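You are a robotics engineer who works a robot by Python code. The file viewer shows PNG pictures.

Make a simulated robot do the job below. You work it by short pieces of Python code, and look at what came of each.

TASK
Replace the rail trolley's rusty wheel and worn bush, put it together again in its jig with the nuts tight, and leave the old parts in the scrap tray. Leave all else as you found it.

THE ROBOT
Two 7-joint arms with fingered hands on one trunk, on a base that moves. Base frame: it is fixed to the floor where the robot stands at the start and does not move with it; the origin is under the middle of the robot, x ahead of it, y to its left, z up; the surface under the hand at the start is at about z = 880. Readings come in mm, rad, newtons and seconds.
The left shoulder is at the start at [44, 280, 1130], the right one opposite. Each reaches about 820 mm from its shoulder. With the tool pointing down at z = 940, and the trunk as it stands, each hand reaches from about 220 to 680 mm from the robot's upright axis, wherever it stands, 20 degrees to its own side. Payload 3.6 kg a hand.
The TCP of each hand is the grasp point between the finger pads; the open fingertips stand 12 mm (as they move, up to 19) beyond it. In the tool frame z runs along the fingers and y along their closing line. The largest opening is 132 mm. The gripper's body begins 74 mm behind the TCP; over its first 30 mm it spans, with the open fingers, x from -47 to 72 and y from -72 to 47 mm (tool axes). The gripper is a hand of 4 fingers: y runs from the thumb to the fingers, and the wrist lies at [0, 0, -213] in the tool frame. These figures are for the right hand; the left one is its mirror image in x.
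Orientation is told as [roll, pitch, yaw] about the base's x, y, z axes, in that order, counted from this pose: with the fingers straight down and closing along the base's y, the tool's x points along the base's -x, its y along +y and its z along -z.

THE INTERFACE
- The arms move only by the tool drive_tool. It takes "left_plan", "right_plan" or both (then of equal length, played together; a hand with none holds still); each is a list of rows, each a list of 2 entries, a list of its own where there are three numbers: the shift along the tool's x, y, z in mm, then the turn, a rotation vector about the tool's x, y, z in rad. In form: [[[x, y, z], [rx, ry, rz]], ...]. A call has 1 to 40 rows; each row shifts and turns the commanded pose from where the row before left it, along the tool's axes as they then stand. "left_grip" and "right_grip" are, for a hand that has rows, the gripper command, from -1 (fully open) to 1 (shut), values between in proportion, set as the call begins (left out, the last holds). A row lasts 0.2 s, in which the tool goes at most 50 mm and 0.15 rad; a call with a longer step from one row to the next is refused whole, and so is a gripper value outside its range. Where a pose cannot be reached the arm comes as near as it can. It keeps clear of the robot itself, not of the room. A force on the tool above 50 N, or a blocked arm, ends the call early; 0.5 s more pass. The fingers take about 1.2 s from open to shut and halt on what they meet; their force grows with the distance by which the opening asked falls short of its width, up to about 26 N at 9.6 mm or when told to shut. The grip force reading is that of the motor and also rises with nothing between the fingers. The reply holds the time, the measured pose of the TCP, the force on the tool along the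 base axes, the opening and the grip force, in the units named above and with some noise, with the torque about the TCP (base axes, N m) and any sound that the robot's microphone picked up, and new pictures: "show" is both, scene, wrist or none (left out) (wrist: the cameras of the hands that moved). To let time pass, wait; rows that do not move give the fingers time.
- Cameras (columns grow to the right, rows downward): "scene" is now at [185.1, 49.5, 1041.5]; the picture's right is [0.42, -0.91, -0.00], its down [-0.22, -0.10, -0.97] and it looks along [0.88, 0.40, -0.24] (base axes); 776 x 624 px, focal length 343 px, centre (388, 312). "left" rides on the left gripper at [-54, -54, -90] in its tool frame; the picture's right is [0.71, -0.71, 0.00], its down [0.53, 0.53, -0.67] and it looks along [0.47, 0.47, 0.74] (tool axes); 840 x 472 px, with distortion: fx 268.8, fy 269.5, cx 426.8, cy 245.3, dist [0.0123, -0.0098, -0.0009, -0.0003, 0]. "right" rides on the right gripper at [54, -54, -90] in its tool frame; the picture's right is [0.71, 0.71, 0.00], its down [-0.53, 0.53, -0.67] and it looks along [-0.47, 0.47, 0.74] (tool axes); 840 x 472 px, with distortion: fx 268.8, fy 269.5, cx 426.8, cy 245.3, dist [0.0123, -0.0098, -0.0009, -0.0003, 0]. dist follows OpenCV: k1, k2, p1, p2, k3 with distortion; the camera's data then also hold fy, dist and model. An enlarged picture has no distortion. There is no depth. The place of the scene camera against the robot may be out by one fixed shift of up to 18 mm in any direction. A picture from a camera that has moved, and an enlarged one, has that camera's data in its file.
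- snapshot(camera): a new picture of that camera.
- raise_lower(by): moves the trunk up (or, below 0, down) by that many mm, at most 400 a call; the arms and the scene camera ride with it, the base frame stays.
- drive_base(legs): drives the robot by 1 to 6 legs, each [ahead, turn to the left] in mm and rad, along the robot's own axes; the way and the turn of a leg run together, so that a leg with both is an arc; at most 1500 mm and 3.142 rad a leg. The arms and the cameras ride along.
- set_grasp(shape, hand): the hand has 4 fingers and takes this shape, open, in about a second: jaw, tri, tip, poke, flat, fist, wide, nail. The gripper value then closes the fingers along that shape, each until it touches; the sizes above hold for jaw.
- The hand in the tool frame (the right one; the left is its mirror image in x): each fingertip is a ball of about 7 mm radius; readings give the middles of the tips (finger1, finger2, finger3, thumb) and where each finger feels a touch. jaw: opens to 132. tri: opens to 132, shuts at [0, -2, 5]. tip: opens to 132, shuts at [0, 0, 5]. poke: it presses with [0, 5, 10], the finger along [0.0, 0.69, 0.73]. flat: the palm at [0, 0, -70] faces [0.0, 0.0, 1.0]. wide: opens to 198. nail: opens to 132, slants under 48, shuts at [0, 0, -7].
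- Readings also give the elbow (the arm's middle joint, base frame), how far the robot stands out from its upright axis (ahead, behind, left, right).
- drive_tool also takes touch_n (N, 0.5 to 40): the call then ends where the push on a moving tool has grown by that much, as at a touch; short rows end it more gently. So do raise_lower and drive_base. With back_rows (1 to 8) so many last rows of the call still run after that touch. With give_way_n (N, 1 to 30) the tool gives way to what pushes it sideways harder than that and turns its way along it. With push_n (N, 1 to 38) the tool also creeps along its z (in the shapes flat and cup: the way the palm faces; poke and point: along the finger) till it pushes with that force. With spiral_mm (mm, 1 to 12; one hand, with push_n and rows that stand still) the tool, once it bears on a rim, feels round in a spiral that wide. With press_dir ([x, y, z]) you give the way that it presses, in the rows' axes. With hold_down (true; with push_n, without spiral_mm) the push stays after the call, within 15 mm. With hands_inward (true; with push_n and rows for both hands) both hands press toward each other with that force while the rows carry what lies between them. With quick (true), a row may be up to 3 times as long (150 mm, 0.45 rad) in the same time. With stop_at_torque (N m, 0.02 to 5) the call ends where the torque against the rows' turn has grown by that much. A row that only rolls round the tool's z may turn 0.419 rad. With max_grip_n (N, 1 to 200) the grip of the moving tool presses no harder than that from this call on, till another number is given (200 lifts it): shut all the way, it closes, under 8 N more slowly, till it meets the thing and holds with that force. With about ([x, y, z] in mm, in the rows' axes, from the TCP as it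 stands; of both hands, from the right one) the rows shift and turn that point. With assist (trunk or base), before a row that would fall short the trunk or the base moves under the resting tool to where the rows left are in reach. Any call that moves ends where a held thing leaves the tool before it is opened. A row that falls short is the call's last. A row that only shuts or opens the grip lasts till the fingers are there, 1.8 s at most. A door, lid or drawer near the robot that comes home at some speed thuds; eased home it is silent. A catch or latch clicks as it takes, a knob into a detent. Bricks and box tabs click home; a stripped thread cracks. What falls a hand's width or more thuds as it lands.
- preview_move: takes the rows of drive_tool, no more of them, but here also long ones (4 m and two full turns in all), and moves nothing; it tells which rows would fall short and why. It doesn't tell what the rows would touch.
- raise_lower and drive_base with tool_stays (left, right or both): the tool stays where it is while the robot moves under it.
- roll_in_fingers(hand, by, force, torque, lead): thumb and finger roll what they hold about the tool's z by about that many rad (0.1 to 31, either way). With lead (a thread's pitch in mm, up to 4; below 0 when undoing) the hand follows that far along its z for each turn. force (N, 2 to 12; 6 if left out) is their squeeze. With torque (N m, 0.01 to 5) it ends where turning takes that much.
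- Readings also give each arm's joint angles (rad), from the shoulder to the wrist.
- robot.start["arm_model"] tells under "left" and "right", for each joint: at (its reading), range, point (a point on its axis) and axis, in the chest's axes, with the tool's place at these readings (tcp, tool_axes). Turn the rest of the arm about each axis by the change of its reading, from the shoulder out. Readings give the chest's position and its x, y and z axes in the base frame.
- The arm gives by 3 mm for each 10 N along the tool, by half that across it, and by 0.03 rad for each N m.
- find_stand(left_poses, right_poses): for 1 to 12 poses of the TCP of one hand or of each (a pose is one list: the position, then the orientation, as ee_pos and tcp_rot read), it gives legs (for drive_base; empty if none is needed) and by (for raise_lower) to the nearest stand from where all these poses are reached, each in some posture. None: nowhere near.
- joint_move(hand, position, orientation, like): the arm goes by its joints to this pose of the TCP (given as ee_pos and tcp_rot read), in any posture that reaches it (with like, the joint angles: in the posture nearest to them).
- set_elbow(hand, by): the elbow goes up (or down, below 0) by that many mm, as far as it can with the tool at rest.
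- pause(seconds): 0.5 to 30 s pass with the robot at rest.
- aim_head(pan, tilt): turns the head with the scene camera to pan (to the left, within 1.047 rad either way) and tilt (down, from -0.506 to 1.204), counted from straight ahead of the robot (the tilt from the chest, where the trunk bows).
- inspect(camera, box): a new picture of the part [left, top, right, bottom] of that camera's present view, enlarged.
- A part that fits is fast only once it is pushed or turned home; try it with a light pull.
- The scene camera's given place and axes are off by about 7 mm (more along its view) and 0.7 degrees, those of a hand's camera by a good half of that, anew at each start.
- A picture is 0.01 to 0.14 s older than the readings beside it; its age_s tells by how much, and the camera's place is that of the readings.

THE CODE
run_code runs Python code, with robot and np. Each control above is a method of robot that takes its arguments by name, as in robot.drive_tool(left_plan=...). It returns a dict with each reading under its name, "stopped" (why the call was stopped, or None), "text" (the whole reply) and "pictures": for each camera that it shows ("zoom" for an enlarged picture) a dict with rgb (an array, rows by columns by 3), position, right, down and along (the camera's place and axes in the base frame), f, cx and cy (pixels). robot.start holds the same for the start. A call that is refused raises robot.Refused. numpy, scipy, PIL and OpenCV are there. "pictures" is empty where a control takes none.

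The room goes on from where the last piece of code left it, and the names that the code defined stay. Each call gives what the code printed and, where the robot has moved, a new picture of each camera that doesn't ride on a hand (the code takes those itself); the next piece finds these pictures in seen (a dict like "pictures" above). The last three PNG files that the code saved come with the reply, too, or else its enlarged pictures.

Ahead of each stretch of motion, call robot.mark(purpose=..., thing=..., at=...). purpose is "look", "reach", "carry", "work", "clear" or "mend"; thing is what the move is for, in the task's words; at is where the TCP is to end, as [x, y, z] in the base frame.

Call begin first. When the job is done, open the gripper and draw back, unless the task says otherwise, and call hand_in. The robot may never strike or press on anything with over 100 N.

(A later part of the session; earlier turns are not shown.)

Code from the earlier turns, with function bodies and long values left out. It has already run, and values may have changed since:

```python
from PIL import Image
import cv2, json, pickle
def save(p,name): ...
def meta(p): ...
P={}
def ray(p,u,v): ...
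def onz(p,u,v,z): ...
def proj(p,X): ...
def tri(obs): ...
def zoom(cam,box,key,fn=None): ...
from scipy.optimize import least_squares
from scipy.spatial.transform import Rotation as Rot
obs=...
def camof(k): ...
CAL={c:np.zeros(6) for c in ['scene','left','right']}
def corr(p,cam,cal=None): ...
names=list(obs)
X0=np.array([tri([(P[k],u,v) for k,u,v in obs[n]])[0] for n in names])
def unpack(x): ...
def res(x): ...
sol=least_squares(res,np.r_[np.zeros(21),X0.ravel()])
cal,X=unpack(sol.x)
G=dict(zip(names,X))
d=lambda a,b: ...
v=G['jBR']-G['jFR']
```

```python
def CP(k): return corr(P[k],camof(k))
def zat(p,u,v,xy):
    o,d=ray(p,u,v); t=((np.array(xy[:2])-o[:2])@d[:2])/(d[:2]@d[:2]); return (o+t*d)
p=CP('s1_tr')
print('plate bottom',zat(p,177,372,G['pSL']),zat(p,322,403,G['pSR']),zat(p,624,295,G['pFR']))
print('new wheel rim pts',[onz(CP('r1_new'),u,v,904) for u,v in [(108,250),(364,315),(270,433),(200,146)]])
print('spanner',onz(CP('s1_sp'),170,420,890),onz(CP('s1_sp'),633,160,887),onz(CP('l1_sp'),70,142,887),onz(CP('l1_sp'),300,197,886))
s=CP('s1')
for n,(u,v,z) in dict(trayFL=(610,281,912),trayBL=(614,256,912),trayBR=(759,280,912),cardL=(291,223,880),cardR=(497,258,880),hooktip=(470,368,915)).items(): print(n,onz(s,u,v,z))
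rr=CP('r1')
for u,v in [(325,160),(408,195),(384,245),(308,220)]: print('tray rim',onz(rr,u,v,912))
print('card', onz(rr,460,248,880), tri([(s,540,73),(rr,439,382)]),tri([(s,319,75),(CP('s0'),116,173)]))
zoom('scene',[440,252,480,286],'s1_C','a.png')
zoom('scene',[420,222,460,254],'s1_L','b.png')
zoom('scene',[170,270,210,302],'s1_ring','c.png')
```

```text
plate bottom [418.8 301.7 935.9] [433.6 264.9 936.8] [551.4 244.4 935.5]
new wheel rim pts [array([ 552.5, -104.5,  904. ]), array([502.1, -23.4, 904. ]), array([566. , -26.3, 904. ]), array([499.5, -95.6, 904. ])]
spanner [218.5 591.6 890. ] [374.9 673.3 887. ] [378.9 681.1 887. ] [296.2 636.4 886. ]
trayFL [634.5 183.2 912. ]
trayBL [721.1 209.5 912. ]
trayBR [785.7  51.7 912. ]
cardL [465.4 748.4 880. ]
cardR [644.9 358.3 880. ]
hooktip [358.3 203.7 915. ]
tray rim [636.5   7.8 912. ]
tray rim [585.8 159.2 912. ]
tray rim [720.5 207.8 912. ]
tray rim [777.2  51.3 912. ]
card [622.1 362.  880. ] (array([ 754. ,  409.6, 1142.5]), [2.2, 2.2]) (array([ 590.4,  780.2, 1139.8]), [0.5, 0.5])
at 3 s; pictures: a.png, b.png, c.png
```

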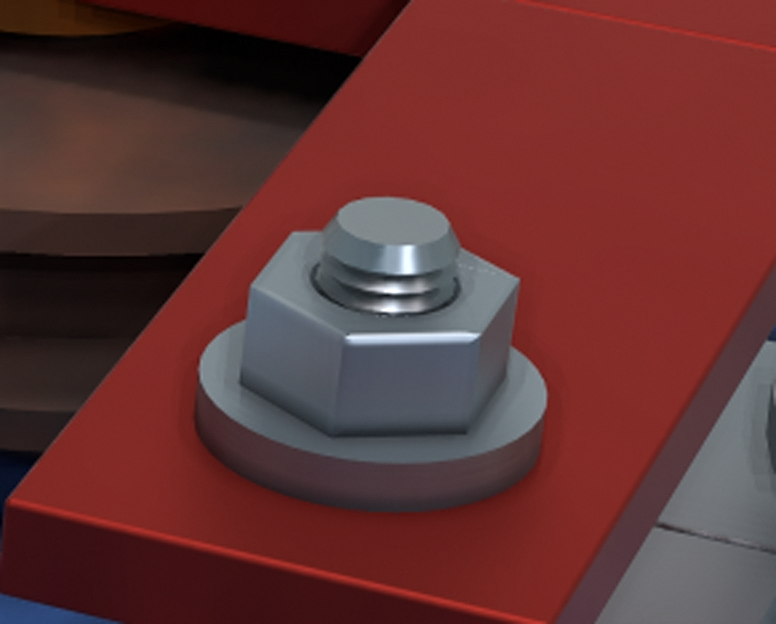

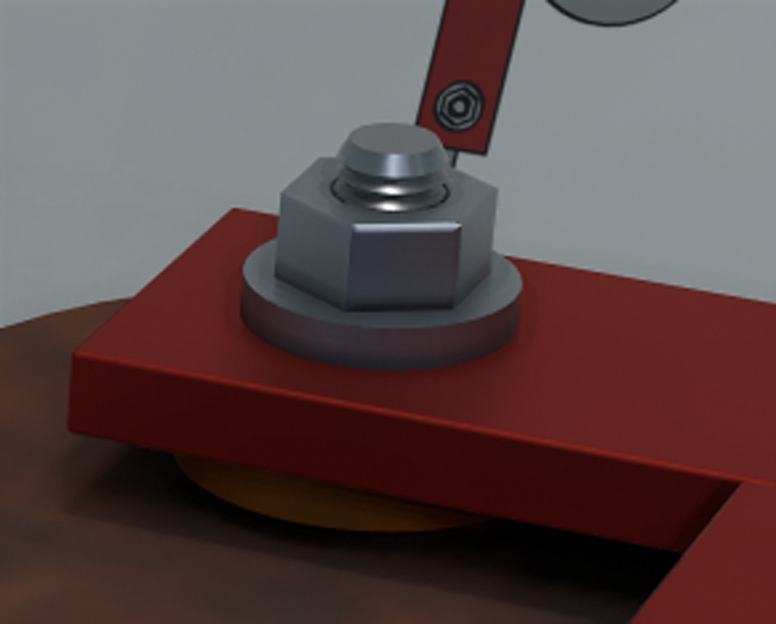

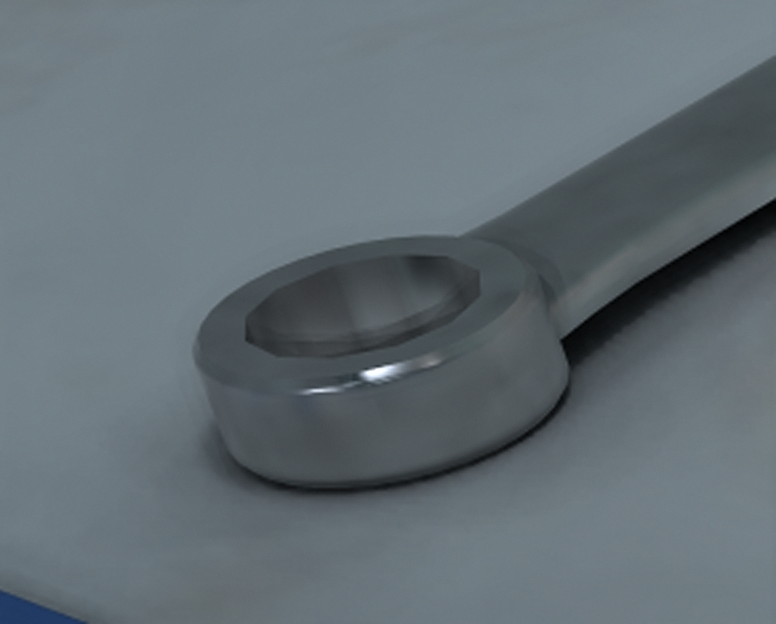

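```python
for i in range(3):
    r=robot.snapshot(camera='left'); print(r.keys(), r['pictures']['left']['position'], r['pictures']['left']['along'].tolist())
print(r['text'])
p=CP('s1_ring'); 
inner=[(245,335),(249,350),(280,358),(325,357),(378,347),(425,328),(462,307),(480,287),(480,270),(453,257),(408,255),(355,262),(300,283),(262,308)]
q=np.array([onz(p,u,v,890) for u,v in inner]); c=q.mean(0); print(c,np.linalg.norm(q-c,axis=1))
AM=robot.start['arm_model']['left']
R0=np.diag([-1.,1,-1])
def fk(q,m=AM):
    T=np.eye(4); pts=[]
    for i in range(7):
        a=np.array(m['axis'][i]);a=a/np.linalg.norm(a);pt=np.array(m['point'][i])
        pts.append(T[:3,:3]@pt+T[:3,3])
        Ri=Rot.from_rotvec(a*(q[i]-m['at'][i])).as_matrix(); Ti=np.eye(4);Ti[:3,:3]=Ri;Ti[:3,3]=pt-Ri@pt; T=T@Ti
    return T[:3,:3]@np.array(m['tcp'])+T[:3,3], T[:3,:3]@np.array(m['tool_axes']).T, pts
def Rz(a): return Rot.from_euler('z',a).as_matrix()
lo,hi=np.array(AM['range']).T
def ik(pos,yaw,h,base=(3,1),cz=1252.7,q0=None):
    pc=Rz(-h)@(np.array(pos,float)-[base[0],base[1],cz]); Rc=Rz(yaw-h)@R0
    q0=np.array(AM['at']) if q0 is None else q0
    def f(q):
        a,R,pts=fk(q); return np.r_[a-pc,200*Rot.from_matrix(R@Rc.T).as_rotvec(),0.5*(q-(lo+hi)/2)/(hi-lo)*2, 0.005*(pts[3][2]-0)]
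    s=least_squares(f,np.clip(q0,lo+.02,hi-.02),bounds=(lo+.01,hi-.01)); a,R,pts=fk(s.x)
    return s.x,np.linalg.norm(s.fun[:6]),Rz(h)@pts[3]+[base[0],base[1],cz],np.linalg.norm(pts[5]-pts[1])
D=np.radians
poses={'spanner':([296,636,890],28),'Lsp':([440,430,958],-30),'Csp':([365,325,958],-20),'Csp2':([440,201,958],85),'Rsp':([550,182,958],85),'L':([516,382,960],67),'Lhi':([516,382,1020],67),'C':([446,291,960],67),'R':([561,271,960],67),'wheel':([532,-61,900],22),'bush':([456,58,900],22),'tray':([680,106,900],67),'trayhi':([680,106,980],67),'park':([340,500,885],67)}
np.set_printoptions(precision=2,suppress=True)
for h in [-15,-22]:
    print('heading',h)
    for n,(pos,yw) in poses.items():
        q,e,el,dd=ik(pos,D(yw),D(h)); print(n,q,round(e,1),el.round(),round(dd))
```

```text
dict_keys(['stopped', 'text', 'taken', 'pictures']) [ 349.7  329.5 1330.5] [-0.4726, 0.473, -0.7437]
dict_keys(['stopped', 'text', 'taken', 'pictures']) [ 349.7  329.5 1330.5] [-0.4726, 0.473, -0.7437]
dict_keys(['stopped', 'text', 'taken', 'pictures']) [ 349.7  329.5 1330.5] [-0.4726, 0.473, -0.7437]
taken
[218.1 589.7 890. ] [ 9.6 10.1  9.5  8.8  8.4  8.1  8.7  9.4  9.8  9.8  9.4  9.5  9.   9.1]
heading -15
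spanner [ 0.19  1.98 -1.43  1.68 -0.78  0.44 -1.54] 0.0 [ 178.  554. 1354.] 445
Lsp [-0.01  1.64 -0.32  1.93 -1.63  1.24 -1.48] 0.0 [ 201.  564. 1265.] 390
Csp [ 0.18  1.62 -0.54  2.35 -1.79  1.28 -0.81] 0.0 [ 218.  557. 1261.] 286
Csp2 [ 1.06  1.27 -1.3   2.11 -1.75  1.31  1.25] 0.0 [ 349.  464. 1249.] 347
Rsp [ 1.23  1.08 -1.4   1.62 -1.61  1.29  0.97] 0.0 [ 388.  408. 1252.] 455
L [ 0.69  1.51 -0.94  1.73 -1.6   1.29  0.25] 0.0 [ 279.  526. 1255.] 434
Lhi [ 0.62  1.53 -0.68  1.76 -1.57  1.48  0.25] 0.0 [ 270.  532. 1260.] 428
C [ 0.74  1.48 -1.01  2.1  -1.72  1.31  0.67] 0.0 [ 288.  520. 1252.] 351
R [ 1.09  1.25 -1.29  1.6  -1.6   1.3   0.44] 0.0 [ 355.  458. 1252.] 459
wheel [ 1.52  0.33 -1.84  1.03 -1.29  1.07  0.  ] 0.0 [ 411.  166. 1245.] 551
bush [ 1.39  0.78 -1.72  1.76 -1.69  1.09  0.36] 0.0 [ 421.  311. 1250.] 428
tray [ 1.32  0.31 -1.55  0.19 -1.33  1.27 -0.04] 3.9 [ 405.  181. 1188.] 603
trayhi [ 1.45  0.53 -1.59  0.56 -1.31  1.35  0.14] 0.0 [ 424.  229. 1247.] 593
park [ 0.03  1.92 -0.98  2.01 -1.6   0.58  0.13] 0.0 [ 189.  556. 1339.] 371
heading -22
spanner [ 0.22  2.03 -1.73  1.69 -0.22  0.34 -2.06] 0.0 [ 232.  529. 1364.] 443
Lsp [ 0.63  2.   -1.32  2.05 -1.45  0.82 -1.51] 0.0 [ 246.  524. 1364.] 363
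Csp [ 0.32  1.95 -0.93  2.46 -1.8   0.91 -0.72] 0.0 [ 258.  523. 1354.] 258
Csp2 [ 0.83  1.43 -1.11  2.23 -1.78  1.32  1.3 ] 0.0 [ 362.  469. 1249.] 317
Rsp [ 1.07  1.27 -1.28  1.78 -1.65  1.3   1.03] 0.0 [ 403.  418. 1251.] 424
L [ 0.16  1.63 -0.47  1.82 -1.59  1.25  0.26] 0.0 [ 283.  528. 1264.] 415
Lhi [ 0.01  1.61 -0.12  1.84 -1.56  1.46  0.25] 0.0 [ 271.  534. 1264.] 410
C [ 0.28  1.61 -0.59  2.19 -1.73  1.28  0.69] 0.0 [ 294.  522. 1259.] 327
R [ 0.85  1.43 -1.08  1.74 -1.62  1.3   0.49] 0.0 [ 364.  467. 1252.] 431
wheel [ 1.47  0.54 -1.78  1.26 -1.43  1.06  0.17] 0.0 [ 449.  181. 1249.] 519
bush [ 1.31  0.95 -1.68  1.9  -1.77  1.1   0.46] 0.0 [ 448.  314. 1248.] 396
tray [ 1.38  0.71 -1.86  0.79 -1.12  1.09  0.23] 0.0 [ 455.  240. 1236.] 576
trayhi [ 1.35  0.84 -1.47  0.96 -1.44  1.34  0.35] 0.0 [ 454.  277. 1254.] 560
park [ 0.34  2.03 -1.52  2.06 -1.59  0.36  0.13] 0.0 [ 237.  527. 1367.] 359
at 3 s; pictures: none, as the robot has not moved
```

```python
robot.mark(purpose='reach',thing='stand for the rail trolley, spares and scrap tray',at=[413,251,1240])
r=robot.drive_base(legs=[[0,-0.37]]); print(r['text'])
r=robot.aim_head(pan=0.95,tilt=0.38); P['s2']=r['pictures']['scene']; print(meta(P['s2'])); print(r['text'])
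LAST=r
r=robot.snapshot(camera='left'); P['l2']=r['pictures']['left']; save(P['l2'],'a.png'); print(meta(P['l2']))
r=robot.snapshot(camera='right'); P['r2']=r['pictures']['right']; save(P['r2'],'b.png')
```

```text
time_s: 5.5
left_ee_pos: [420.4, 262.5, 1241.4]
left_tcp_rot: [0.0, 0.002, -0.378]
left_force: [0.2, -0.7, 0.6]
left_moment: [0.01, 0.01, 0.0]
left_grip_width: 131.8
left_finger_force: 0.1
left_shape: jaw
left_fingertips: [[-73.3, 0.6, 5.5], [-1.0, 72.9, 5.5], [73.0, -0.2, 4.5], [0.0, -73.1, 4.4]]
left_joint angles: [0.918, 1.604, -0.223, 2.149, -1.072, 2.011, -0.621]
left_elbow: [331.9, 506.1, 1321.2]
right_ee_pos: [409.7, -98.1, 1276.8]
right_tcp_rot: [-0.002, 0.002, -0.379]
right_force: [-1.4, 0.1, 0.4]
right_moment: [-0.06, -0.02, 0.02]
right_grip_width: 131.7
right_finger_force: 0.1
right_shape: jaw
right_fingertips: [[71.6, -0.2, 5.2], [-0.2, 72.3, 5.2], [-72.1, -0.5, 4.2], [0.0, -73.3, 5.0]]
right_joint angles: [1.861, 0.241, -0.869, 1.145, 1.662, -2.012, -0.211]
right_elbow: [240.5, -296.6, 1369.0]
trunk travel left (down, up): [-530.0, 146.0]
robot x, y, heading: [6.5, 13.4, -0.379]
stands out: [498.0, 260.0, 642.0, 348.0]
chest position: [8.8, 13.7, 1252.8]
chest axes: [[0.9298, -0.3681, -0.0074], [0.3681, 0.9298, 0.0], [0.0069, -0.0027, 1.0]]
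head pan, tilt: [0.85, 0.6]
{'position': [175.0, 50.5, 1157.6], 'right': [0.5409, -0.8411, -0.0006], 'down': [-0.3123, -0.2002, -0.9286], 'along': [0.781, 0.5024, -0.371], 'f': 343.2, 'cx': 388.0, 'cy': 312.0, 'age_s': 0.031}
time_s: 6.6
left_ee_pos: [421.0, 263.2, 1240.6]
left_tcp_rot: [0.0, 0.002, -0.378]
left_force: [0.2, 0.6, -0.8]
left_moment: [0.02, 0.04, -0.04]
left_grip_width: 131.8
left_finger_force: 0.1
left_shape: jaw
left_fingertips: [[-73.3, 0.6, 5.5], [-1.0, 72.9, 5.5], [73.0, -0.2, 4.5], [0.0, -73.1, 4.4]]
left_joint angles: [0.918, 1.604, -0.225, 2.149, -1.07, 2.011, -0.621]
left_elbow: [331.9, 506.1, 1321.2]
right_ee_pos: [408.0, -99.6, 1277.8]
right_tcp_rot: [-0.002, 0.002, -0.379]
right_force: [0.1, 0.2, 0.7]
right_moment: [0.0, 0.02, 0.02]
right_grip_width: 131.7
right_finger_force: 0.0
right_shape: jaw
right_fingertips: [[71.6, -0.2, 5.2], [-0.2, 72.3, 5.2], [-72.1, -0.5, 4.2], [0.0, -73.3, 5.0]]
right_joint angles: [1.861, 0.243, -0.869, 1.145, 1.662, -2.012, -0.213]
right_elbow: [240.5, -296.6, 1369.0]
trunk travel left (down, up): [-530.0, 146.0]
robot x, y, heading: [6.5, 13.4, -0.379]
stands out: [497.0, 261.0, 642.0, 348.0]
chest position: [7.6, 13.9, 1253.0]
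chest axes: [[0.9298, -0.3681, -0.0068], [0.3681, 0.9298, -0.0001], [0.0063, -0.0024, 1.0]]
head pan, tilt: [0.948, 0.379]
{'position': [453.7, 192.9, 1330.6], 'right': [-0.9177, -0.3971, 0.0011], 'down': [-0.2946, 0.6827, 0.6686], 'along': [-0.2663, 0.6134, -0.7436], 'f': 268.8, 'cx': 426.8, 'cy': 245.3, 'fy': 269.5, 'dist': [0.0123, -0.0098, -0.0009, -0.0003, 0.0], 'model': 'radial', 'age_s': 0.034}
at 7 s; pictures: scene, a.png, b.png
```

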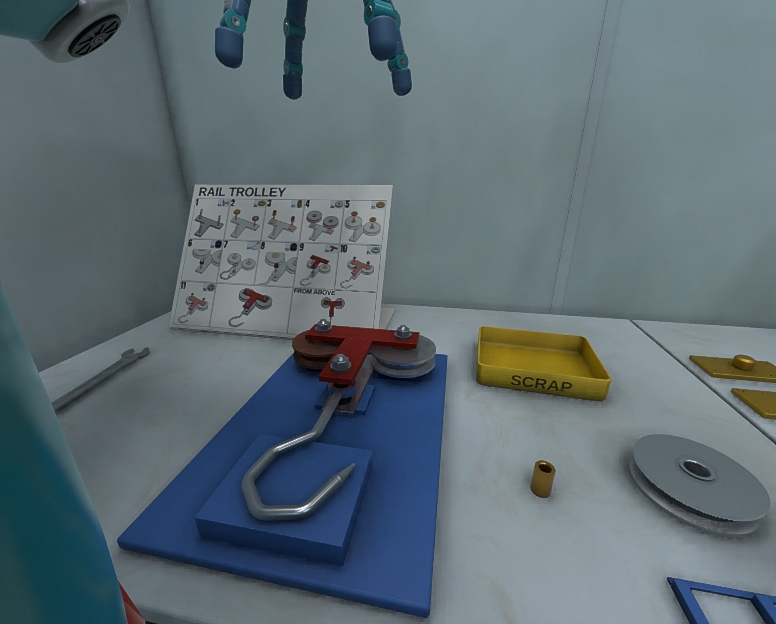

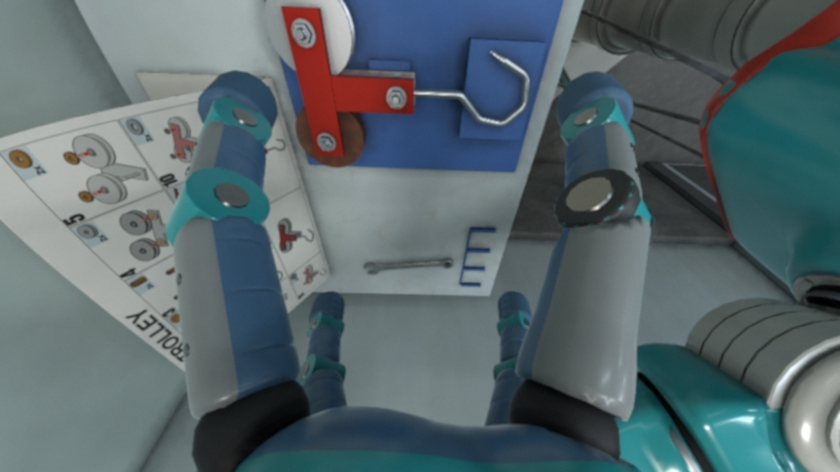

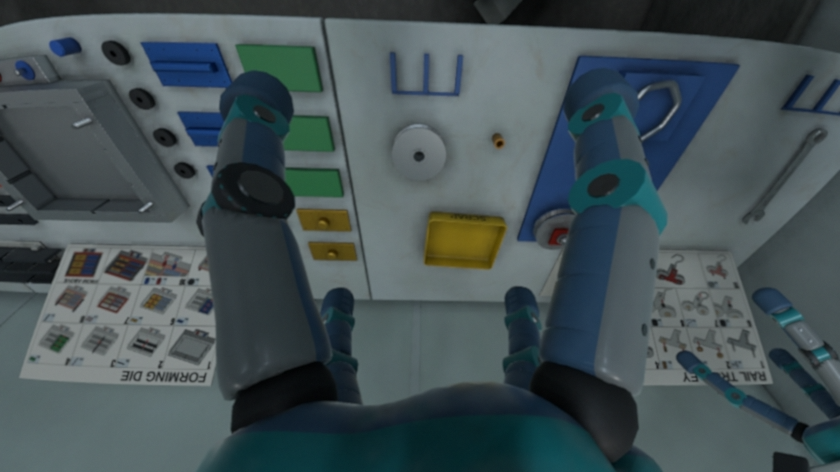

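```python
def Rof(rot): return Rot.from_euler('xyz',rot).as_matrix()@R0
L_=[];R_=[]
for i in range(4):
    r=robot.pause(seconds=0.5); L_.append(np.r_[r['left_ee_pos'],r['left_tcp_rot']]); R_.append(np.r_[r['right_ee_pos'],r['right_tcp_rot']])
    a=robot.snapshot(camera='left')['pictures']['left']; b=robot.snapshot(camera='right')['pictures']['right']
    print(r['left_ee_pos'],r['left_tcp_rot'],a['position'],r['right_ee_pos'],b['position'],r['robot x, y, heading'],r['left_force'])
np.set_printoptions(precision=4,suppress=True)
for M,c in [(np.mean(L_,0),a),(np.mean(R_,0),b)]:
    R=Rof(M[3:]); print(R.T@(c['position']-M[:3]), R.T@c['right'],R.T@c['down'],R.T@c['along'])
np.set_printoptions(precision=2,suppress=True)
zoom('left',[260,0,440,170],'l2_tr','a.png')
zoom('scene',[285,300,445,425],'s2_tr','b.png')
zoom('left',[350,230,470,298],'l2_sp','c.png')
```

```text
[421.1, 263.2, 1240.6] [0.0, 0.002, -0.378] [ 453.7  192.9 1330.6] [408.0, -99.6, 1277.8] [ 340.  -129.2 1367.2] [6.5, 13.4, -0.379] [-0.4, 0.7, -0.7]
[421.1, 263.2, 1240.6] [0.0, 0.002, -0.378] [ 453.7  192.9 1330.6] [408.0, -99.6, 1277.8] [ 340.  -129.2 1367.2] [6.5, 13.4, -0.379] [-0.1, -0.3, -0.1]
[421.1, 263.2, 1240.6] [0.0, 0.002, -0.378] [ 453.7  193.  1330.6] [408.0, -99.7, 1277.8] [ 340.  -129.3 1367.2] [6.5, 13.4, -0.379] [0.0, -1.4, -0.6]
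[421.1, 263.2, 1240.6] [0.0, 0.002, -0.378] [ 453.7  192.9 1330.6] [408.0, -99.7, 1277.8] [ 340.  -129.3 1367.2] [6.5, 13.4, -0.379] [-0.1, 0.3, 0.3]
[-56.0636 -53.3057 -90.1123] [ 0.7064 -0.7078  0.0003] [ 0.5271  0.5258 -0.6676] [0.4724 0.4718 0.7445]
[ 52.3828 -52.8838 -89.1898] [ 0.7078  0.7066 -0.0003] [-0.5246  0.5252 -0.6701] [-0.4733  0.4743  0.7424]
at 9 s; pictures: scene, a.png, b.png, c.png
```

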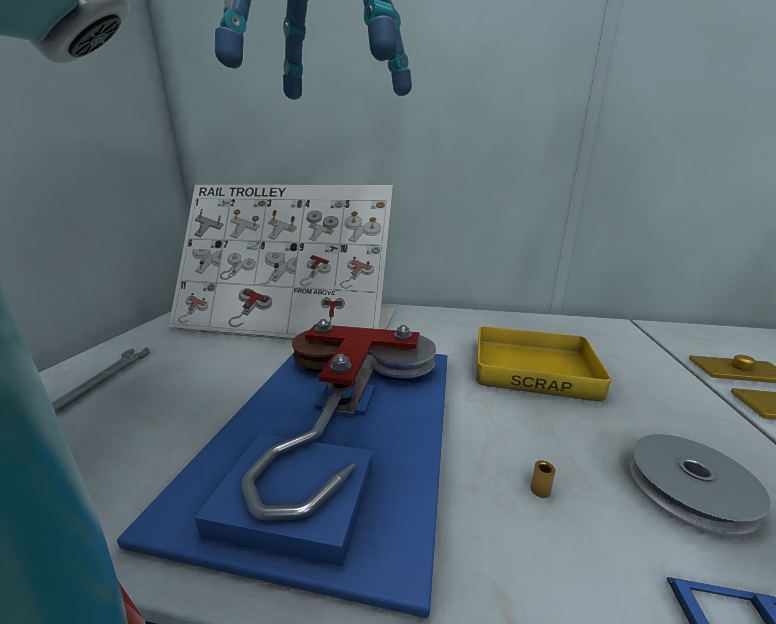

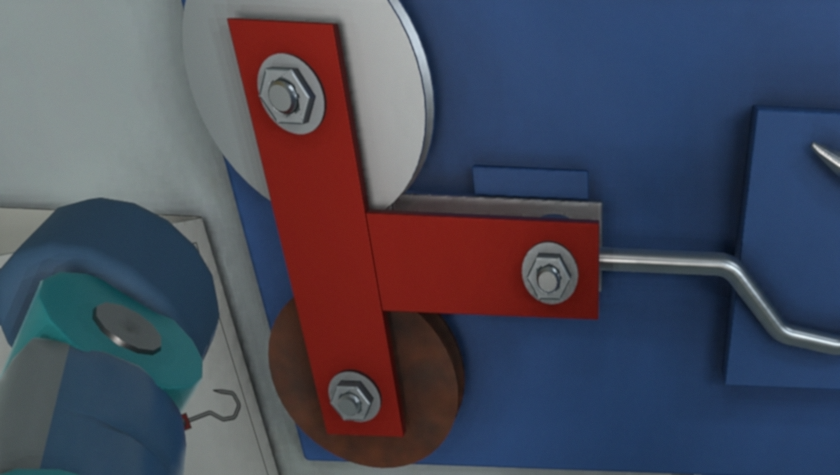

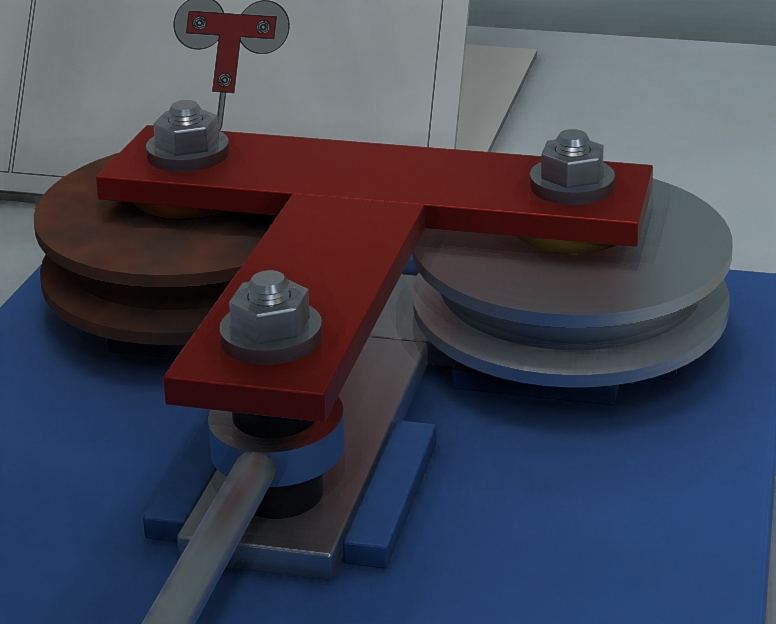

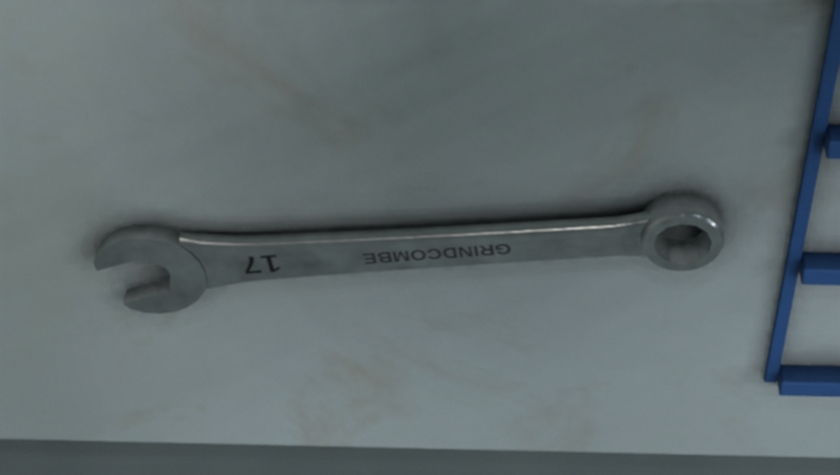

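```python
new={
'pBL':[('l2_tr',329,435),('s2_tr',148,125)],
'pFL':[('l2_tr',402,436),('s2_tr',98,177)],
'pBR':[('l2_tr',228,19),('s2_tr',653,166)],
'pFR':[('l2_tr',333,25),('s2_tr',638,221)],
'pIL':[('l2_tr',383,311),('s2_tr',291,194)],
'pIR':[('l2_tr',367,212),('s2_tr',425,205)],
'pSL':[('l2_tr',598,318),('s2_tr',165,378)],
'pSR':[('l2_tr',598,222),('s2_tr',326,393)],
'L':[('l2_tr',348,405),('s2_tr',184,106)],
'R':[('l2_tr',279,97),('s2_tr',573,135)],
'C':[('l2_tr',548,280),('s2_tr',268,277)],
'ring':[('l2_sp',683,243)],
'bush':[('s2',544.5,467),('r2',499,144.5)],
'wheel':[('s2',696,467.5),('r2',419,157)],
'jFR':[('s2',429.5,609),('r2',579,57)],
'jFL':[('s2',117.5,541),('l2',515,171.5),('r2',739,65)],
'jBR':[('s2',448,354.5),('r2',517,240)],
'tc':[('l2',490,296)],
}
for n in new: obs[n]=obs[n]+new[n]
CAL['s2']=np.zeros(3)
def corr(p,cam,cal=None,late=True):
    cal=cal or CAL
    e=cal[cam]; M=np.stack([p['right'],p['down'],p['along']],1).astype(float)
    U,_,Vt=np.linalg.svd(M); M=U@Vt
    M2=M@Rot.from_rotvec(e[3:]).as_matrix()
    q=dict(p); q['position']=np.array(p['position'])+M@e[:3]+((cal['shift']+(cal['s2'] if late else 0)) if cam=='scene' else 0)
    q['right'],q['down'],q['along']=M2.T
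    return q
def islate(k): return not (k.startswith('s0') or k=='s1' or k.startswith('s1_'))
def CP(k): return corr(P[k],camof(k),None,islate(k))
def unpack(x):
    return {'scene':x[0:6],'left':x[6:12],'right':x[12:18],'shift':x[18:21],'s2':x[21:24]},x[24:].reshape(-1,3)
def res(x):
    cal,X=unpack(x); out=[]; C={}
    for n,Xi in zip(names,X):
        for k,u,v in obs[n]:
            if k not in C: C[k]=corr(P[k],camof(k),cal,islate(k))
            out+=list((proj(C[k],Xi)-[u,v])/(0.5+P[k]['f']/1000))
    out+=list(cal['scene']/[4,4,6,.008,.008,.008])+list(cal['left']/[2.5,2.5,3,.005,.005,.005])+list(cal['right']/[2.5,2.5,3,.005,.005,.005])+list(cal['shift']/8)+list(cal['s2']/[3,3,.5])
    d=dict(zip(names,X))
    zs=np.array([d[n][2] for n in names if n[0]=='p']); out+=list((zs-np.mean(zs))/0.2)
    zs=np.array([d[n][2] for n in 'LRC']); out+=list((zs-np.mean(zs))/0.2)
    zs=np.array([d[n][2] for n in ['jFR','jFL','jBR']]); out+=list((zs-np.mean(zs))/0.5)
    return np.array(out)
def BA():
    global names,G
    names=list(obs)
    X0=np.array([tri([(CP(k),u,v) for k,u,v in obs[n]])[0] for n in names])
    sol=least_squares(res,np.r_[CAL['scene'],CAL['left'],CAL['right'],CAL['shift'],CAL['s2'],X0.ravel()])
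    cal,X=unpack(sol.x); print('rms',np.sqrt(np.mean(sol.fun**2)))
    for k in cal: print(k,cal[k][:3],np.degrees(cal[k][3:]))
    G=dict(zip(names,X)); CAL.update(cal)
    for n in names: print(n,G[n],[ (k,np.round(proj(CP(k),G[n])-[u,v],1).tolist()) for k,u,v in obs[n] if np.linalg.norm(proj(CP(k),G[n])-[u,v])>2*(0.5+P[k]['f']/1000)])
    return sol
sol=BA()
print(d('L','R'),d('L','C'),d('R','C'),d('pBL','pBR'),d('pBR','pFR'),d('pSL','pSR'),d('pSL','pIL'))
# orthographic views
def ortho(p,c,z,size=60,scale=10,fn=None,ang=0):
    n=int(size*scale); g=(np.arange(n)-n/2)/scale
    U,V=np.meshgrid(g,g); ca,sa=np.cos(ang),np.sin(ang)
    X=c[0]+U*ca+V*sa; Y=c[1]+U*sa-V*ca
    uv=proj(p,np.stack([X.ravel(),Y.ravel(),np.full(n*n,float(z))],1)).reshape(n,n,2).astype(np.float32)
    im=cv2.remap(np.asarray(p['rgb']).astype(np.uint8),uv[...,0],uv[...,1],cv2.INTER_CUBIC)
    if fn: Image.fromarray(im).save(fn)
    return im
ortho(CP('l2_sp'),[298,635],887,230,4,'a.png',D(28))
ims=[ortho(CP(k),G[n],G[n][2]-5,36,10) for k in ['l2_tr','r1_tr'] for n in 'LCR']
Image.fromarray(np.vstack([np.hstack(ims[:3]),np.hstack(ims[3:])])).save('b.png')
```

```text
rms 0.7033033520499534
scene [-3.34  5.09 -8.62] [0.15 0.26 0.22]
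left [ 1.74 -0.78  2.02] [-0.09  0.52  0.06]
right [-2.43  2.11  0.27] [0.02 0.1  0.26]
shift [9.3  1.31 3.21] []
s2 [ 0.05 -0.04 -0.14] []
pBL [528.41 410.64 943.94] [('r1_tr', [-5.6, -1.2])]
pFL [492.7  395.71 943.8 ] []
pBR [589.   257.96 943.88] []
pFR [552.56 243.84 943.88] [('r1_tr', [3.1, -2.1])]
pIL [514.49 338.9  943.9 ] []
pIR [528.99 301.18 943.93] []
pSL [420.11 300.81 943.88] []
pSR [434.89 264.02 943.96] []
L [518.71 382.56 960.19] []
R [563.48 271.03 960.12] []
C [447.61 290.39 960.31] [('rz0', [0.6, 3.6])]
ring [219.78 589.33 891.57] []
bush [458.55  57.34 906.95] []
wheel [534.33 -62.16 905.51] []
rk1 [222.67 477.71 881.32] []
jFR [308.2  101.82 887.83] []
jFL [216.47 332.87 887.85] []
jBR [641.16 232.85 888.54] []
tc [ 55.36 662.   879.58] []
120.2 116.4 117.5 164.3 39.1 39.6 101.8
at 9 s; pictures: a.png, b.png
```

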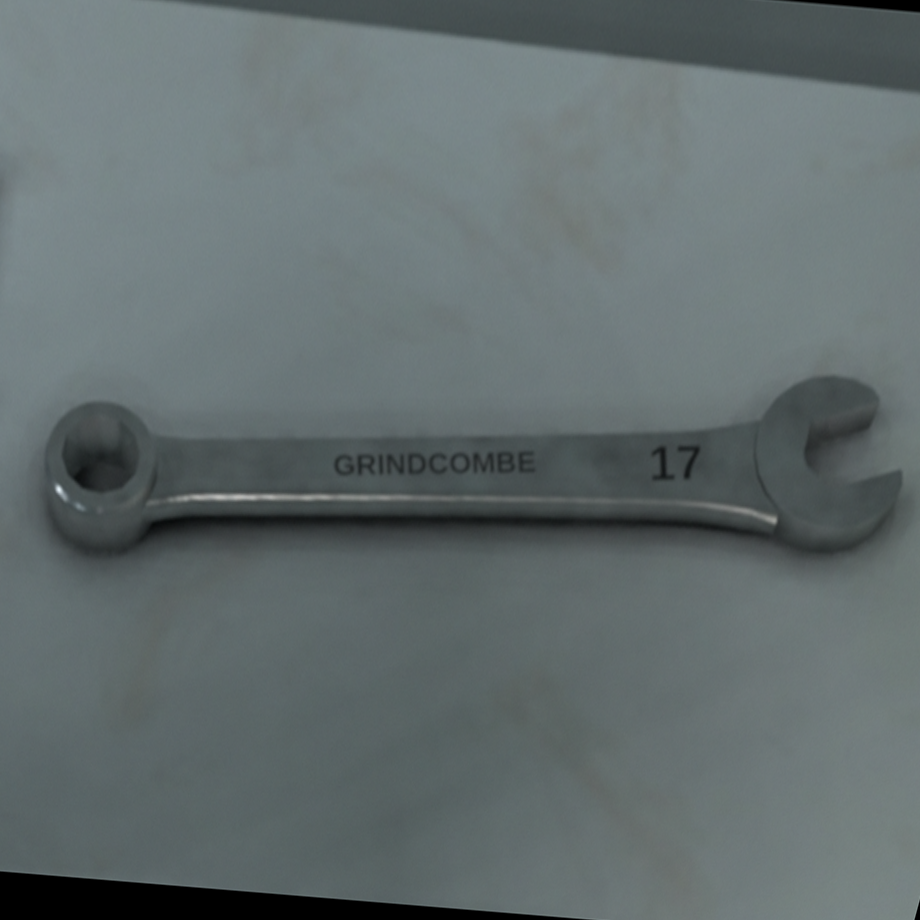

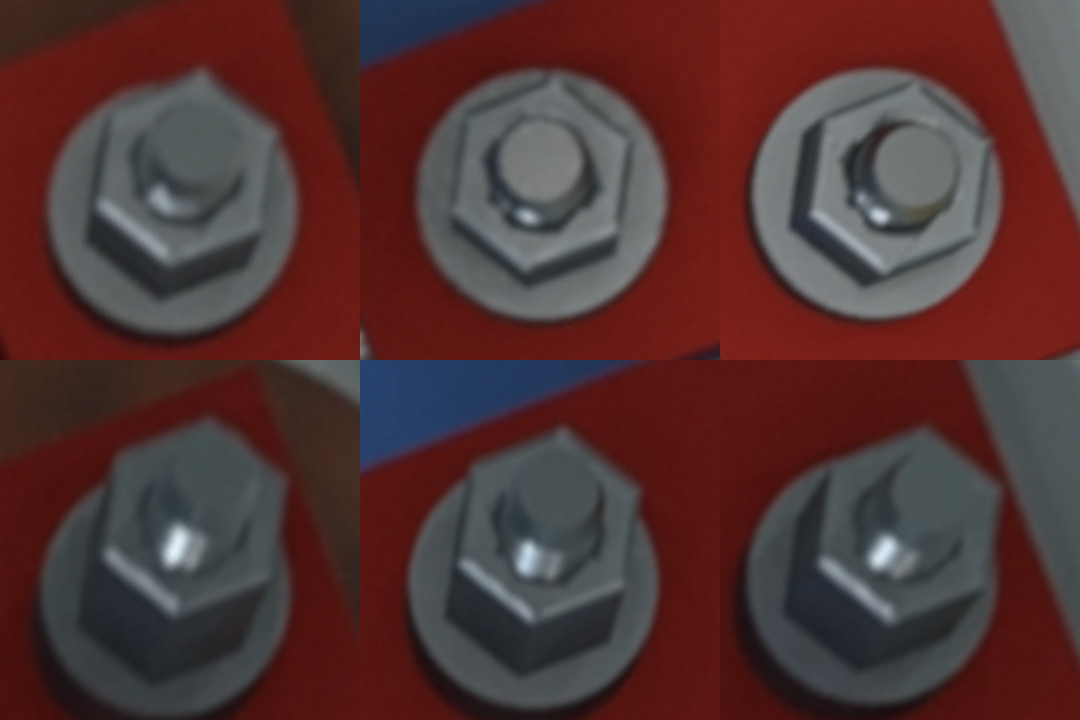

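```python
from scipy.interpolate import PchipInterpolator
tl=D(41.95); q2=np.sqrt(.5)
MC={'left':(np.array([-54.,-54,-90]),np.stack([[q2,-q2,0],[q2*np.cos(tl),q2*np.cos(tl),-np.sin(tl)],[q2*np.sin(tl),q2*np.sin(tl),np.cos(tl)]],1)),
    'right':(np.array([54.,-54,-90]),np.stack([[q2,q2,0],[-q2*np.cos(tl),q2*np.cos(tl),-np.sin(tl)],[-q2*np.sin(tl),q2*np.sin(tl),np.cos(tl)]],1))}
def tcp_from(p,hand='left'):
    M=np.stack([p['right'],p['down'],p['along']],1).astype(float); U,_,Vt=np.linalg.svd(M); M=U@Vt
    R=M@MC[hand][1].T
    return np.array(p['position'])-R@MC[hand][0],R
def here(hand='left'):
    return tcp_from(robot.snapshot(camera=hand)['pictures'][hand],hand)
def rpy(R): return Rot.from_matrix(R@R0.T).as_euler('xyz')
def Ryaw(deg): return Rz(D(deg))@R0
def rows_from(poses):
    rows=[]
    for (p0,Ra),(p1,Rb) in zip(poses[:-1],poses[1:]):
        rows.append([(Ra.T@(p1-p0)).tolist(),Rot.from_matrix(Ra.T@Rb).as_rotvec().tolist()])
    return rows
def path(wps,hand='left',vmax=42,wmax=0.14,n=None,start=None):
    """wps: list of (pos, yaw_deg[, roll, pitch]); smooth rows through them from the present pose"""
    p0,Rn=start or here(hand); e=rpy(Rn)
    K=[np.r_[p0,e]]
    for w in wps:
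        y=D(w[1]) if w[1] is not None else K[-1][5]
        K.append(np.r_[np.array(w[0],float),(w[2] if len(w)>2 else 0),(w[3] if len(w)>3 else 0),y])
    K=np.array(K)
    while K[0,5]-K[1,5]>np.pi*1.2: K[0,5]-=2*np.pi
    while K[1,5]-K[0,5]>np.pi*1.2: K[0,5]+=2*np.pi
    seg=np.maximum(np.maximum(np.linalg.norm(np.diff(K[:,:3],axis=0),axis=1)/vmax,np.linalg.norm(np.diff(K[:,3:],axis=0),axis=1)/wmax),1e-3)
    s=np.r_[0,np.cumsum(seg)]; f=PchipInterpolator(s,K)
    ss=np.linspace(0,s[-1],400); Q=f(ss)
    c=np.r_[0,np.cumsum(np.maximum(np.linalg.norm(np.diff(Q[:,:3],axis=0),axis=1)/vmax,np.linalg.norm(np.diff(Q[:,3:],axis=0),axis=1)/wmax)+1e-9)]
    N=n or max(1,int(np.ceil(c[-1]+(2 if c[-1]>1.5 else (1 if c[-1]>0.3 else 0)))))
    w=np.minimum(1,np.minimum(np.arange(N)+0.7,N-np.arange(N)-0.3)/2.0) if N>2 else np.ones(N)
    u=np.r_[0,np.cumsum(w)]/w.sum()*c[-1]
    Q=f(np.interp(u,c,ss))
    return rows_from([(q[:3],Rof(q[3:])) for q in Q])
Z=[[0,0,0],[0,0,0]]
def gv(w): return float(np.clip(1-2*w/132,-1,1))
def rep(r,full=False):
    global LAST; LAST=r
    p,R=here()
    print('t',r['time_s'],'stop:',r['stopped'],'| tcp',p,'rpy',np.degrees(rpy(R)),'| F',r['left_force'],'M',r['left_moment'],'w',r['left_grip_width'],'gf',r['left_finger_force'])
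    std=('time_s','left_ee','left_tcp','left_force:','left_moment','left_grip','left_finger_force','left_shape','left_elbow','right_','trunk','robot x','stands','chest','head')
    for l in r['text'].split('\n'):
        if full or not l.startswith(std): print('   ',l)
def snap(key,fn=None,cam='left'):
    P[key]=robot.snapshot(camera=cam)['pictures'][cam]
    if fn: save(P[key],fn)
    return P[key]
print(here(),here('right'))
SP=np.array([298,635.])+3*np.array([np.cos(D(28.5)),np.sin(D(28.5))])+np.array([0.7,-1.3])
robot.mark(purpose='reach',thing='spanner',at=[SP[0],SP[1],945])
r=robot.set_grasp(shape='nail',hand='left'); rep(r)
lp=path([([350,520,1080],10),([SP[0],SP[1],945],28.5)])
rp=path([([270,-330,1240],-21.7)],'right',n=len(lp))
print(len(lp)); print(robot.preview_move(left_plan=lp,right_plan=rp)['text'])
```

```text
(array([ 423.27,  262.97, 1240.62]), array([[-0.93,  0.37, -0.  ],
       [ 0.37,  0.93, -0.  ],
       [ 0.  , -0.  , -1.  ]])) (array([ 410.05,  -99.06, 1277.15]), array([[-0.93,  0.37, -0.  ],
       [ 0.37,  0.93, -0.  ],
       [ 0.  , -0.  , -1.  ]]))
t 9.5 stop: None | tcp [ 423.28  262.97 1240.62] rpy [ -0.04   0.05 -21.61] | F [0.0, 0.1, -0.1] M [-0.02, -0.02, 0.01] w 131.8 gf 0.1
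    left_fingertips: [[-93.6, -0.2, -6.5], [-1.0, 72.9, 5.5], [93.2, 0.2, -7.6], [0.0, -73.1, 4.4]]
    left_joint angles: [0.918, 1.604, -0.225, 2.149, -1.07, 2.011, -0.621]
14
every row is in reach
left fingertips at the last pose, as now bent (base frame): [[380.0, 680.0, 953.0], [264.0, 699.0, 941.0], [217.0, 591.0, 953.0], [333.0, 571.0, 941.0]]
right fingertips at the last pose, as now bent (base frame): [[201.0, -303.0, 1237.0], [295.0, -263.0, 1237.0], [335.0, -356.0, 1237.0], [241.0, -398.0, 1237.0]]
at 10 s; pictures: scene
```

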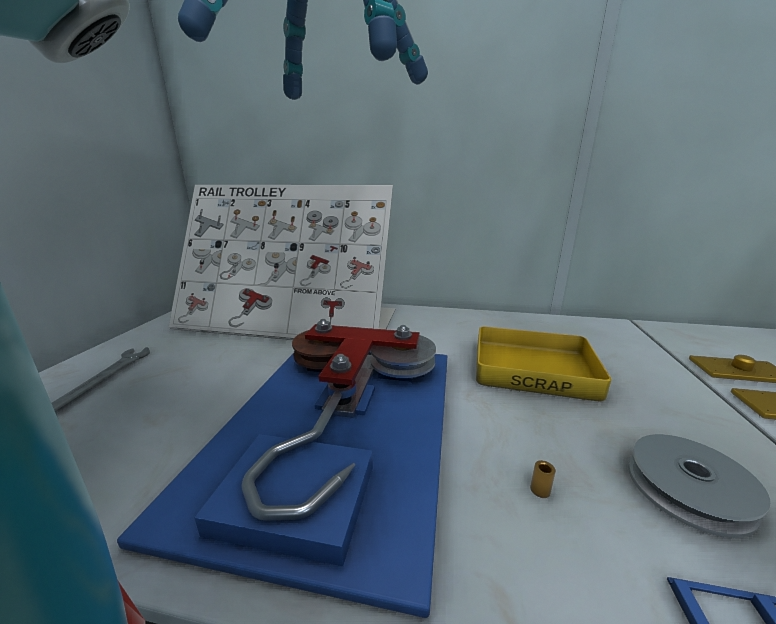

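```python
r=robot.drive_tool(left_plan=lp,right_plan=rp,left_grip=gv(28)); rep(r)
snap('l3','a.png')
zoom('scene',[0,230,240,430],'s3_sp','b.png')
```

```text
t 13.6 stop: None | tcp [299.64 634.49 945.79] rpy [-0.19 -0.25 28.28] | F [-0.4, 0.5, 1.0] M [0.0, 0.0, -0.03] w 29.1 gf 0.0
    left_fingertips: [[-95.7, 0.3, -9.6], [0.3, 21.2, -7.5], [96.4, 0.2, -10.2], [0.3, -20.7, -6.3]]
    left_joint angles: [0.962, 2.3, -2.152, 1.813, -0.965, 0.564, -1.499]
    left joints allow a turn about the tool's z of: [1.745, -5.934]
    right joints allow a turn about the tool's z of: [3.491, -2.618]
at 14 s; pictures: scene, a.png, b.png
```

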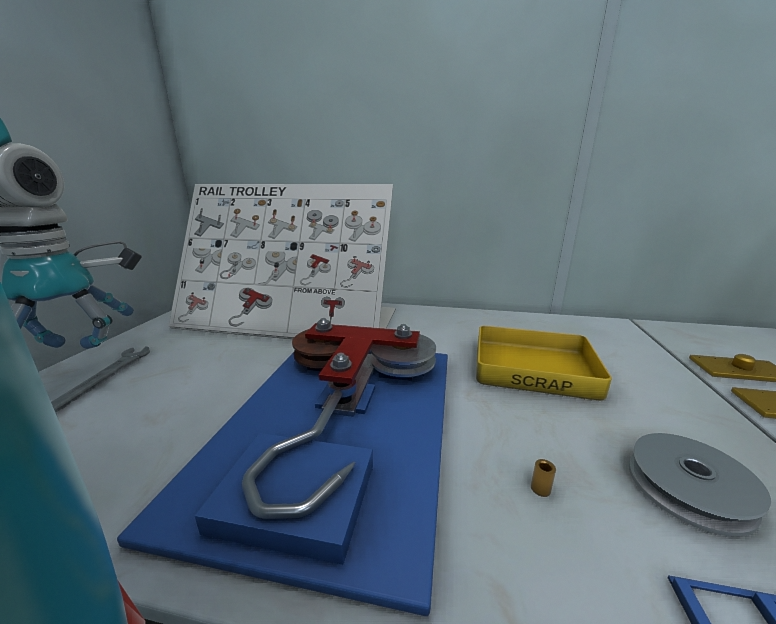

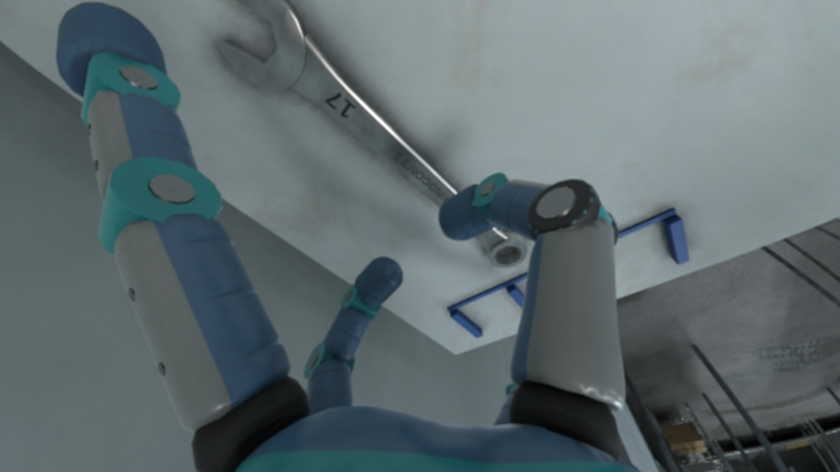

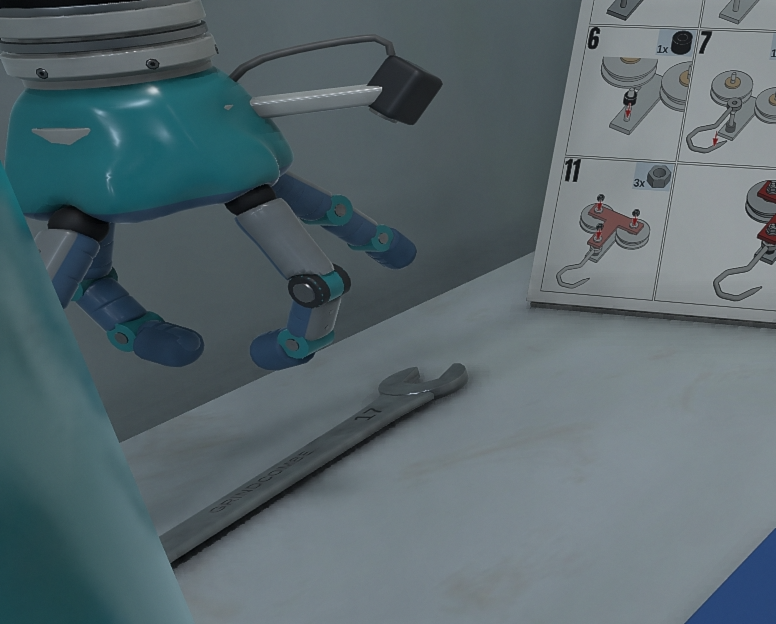

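```python
zoom('left',[190,0,400,130],'l3_head','a.png')
zoom('left',[430,190,570,300],'l3_ring','b.png')
zoom('scene',[105,335,165,383],'s3_head','c.png')
p0,Rn=here()
test=[[[0,0,0],[0,0,-D(225.2)/10]]]*10
print(robot.preview_move(left_plan=test)['text'])
for n,(pos,yw) in {'L0':([463,457,958],171.7),'L1':([435,422,958],206),'C0':([392,365,958],171.7),'C1':([364,330,958],206),'C0b':([411,205,958],-68),'R0':([527,186,958],-68),'R1':([582,180,958],-33),'lay':([436,109,890],-113)}.items():
    q,e,el,dd=ik(pos,D(yw),-0.379,(6.5,13.4),q0=np.array([.6,1.6,-1,1.9,-1.6,1.2,np.sign(yw)*2])); print(n,q,round(e,1),el.round(),round(dd))
```

```text
every row is in reach
left fingertips at the last pose, as now bent (base frame): [[272.0, 543.0, 956.0], [319.0, 629.0, 953.0], [326.0, 727.0, 956.0], [278.0, 641.0, 952.0]]
L0 [ 0.4   1.97 -1.07  1.94 -1.37  0.85  1.92] 0.0 [ 256.  537. 1357.] 388
L1 [ 0.56  1.99 -1.22  2.11 -1.5   0.84  2.72] 0.0 [ 251.  537. 1362.] 347
C0 [ 0.48  1.97 -1.11  2.35 -1.7   0.87  2.45] 0.0 [ 255.  536. 1359.] 287
C1 [-0.72  2.56 -0.18  2.35 -1.31  0.24  2.99] 14.3 [ 327.  400. 1452.] 285
C0b [ 0.86  1.43 -1.17  2.34 -1.83  1.32 -1.25] 0.0 [ 366.  480. 1250.] 289
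R0 [ 1.06  1.28 -1.28  1.88 -1.68  1.3  -1.54] 0.0 [ 403.  435. 1252.] 401
R1 [ 1.15  1.19 -1.34  1.63 -1.61  1.29 -1.09] 0.0 [ 421.  406. 1252.] 454
lay [ 1.27  1.04 -1.72  2.03 -1.86  1.07 -1.84] 0.0 [ 441.  359. 1249.] 366
at 14 s; pictures: scene, a.png, b.png, c.png
```

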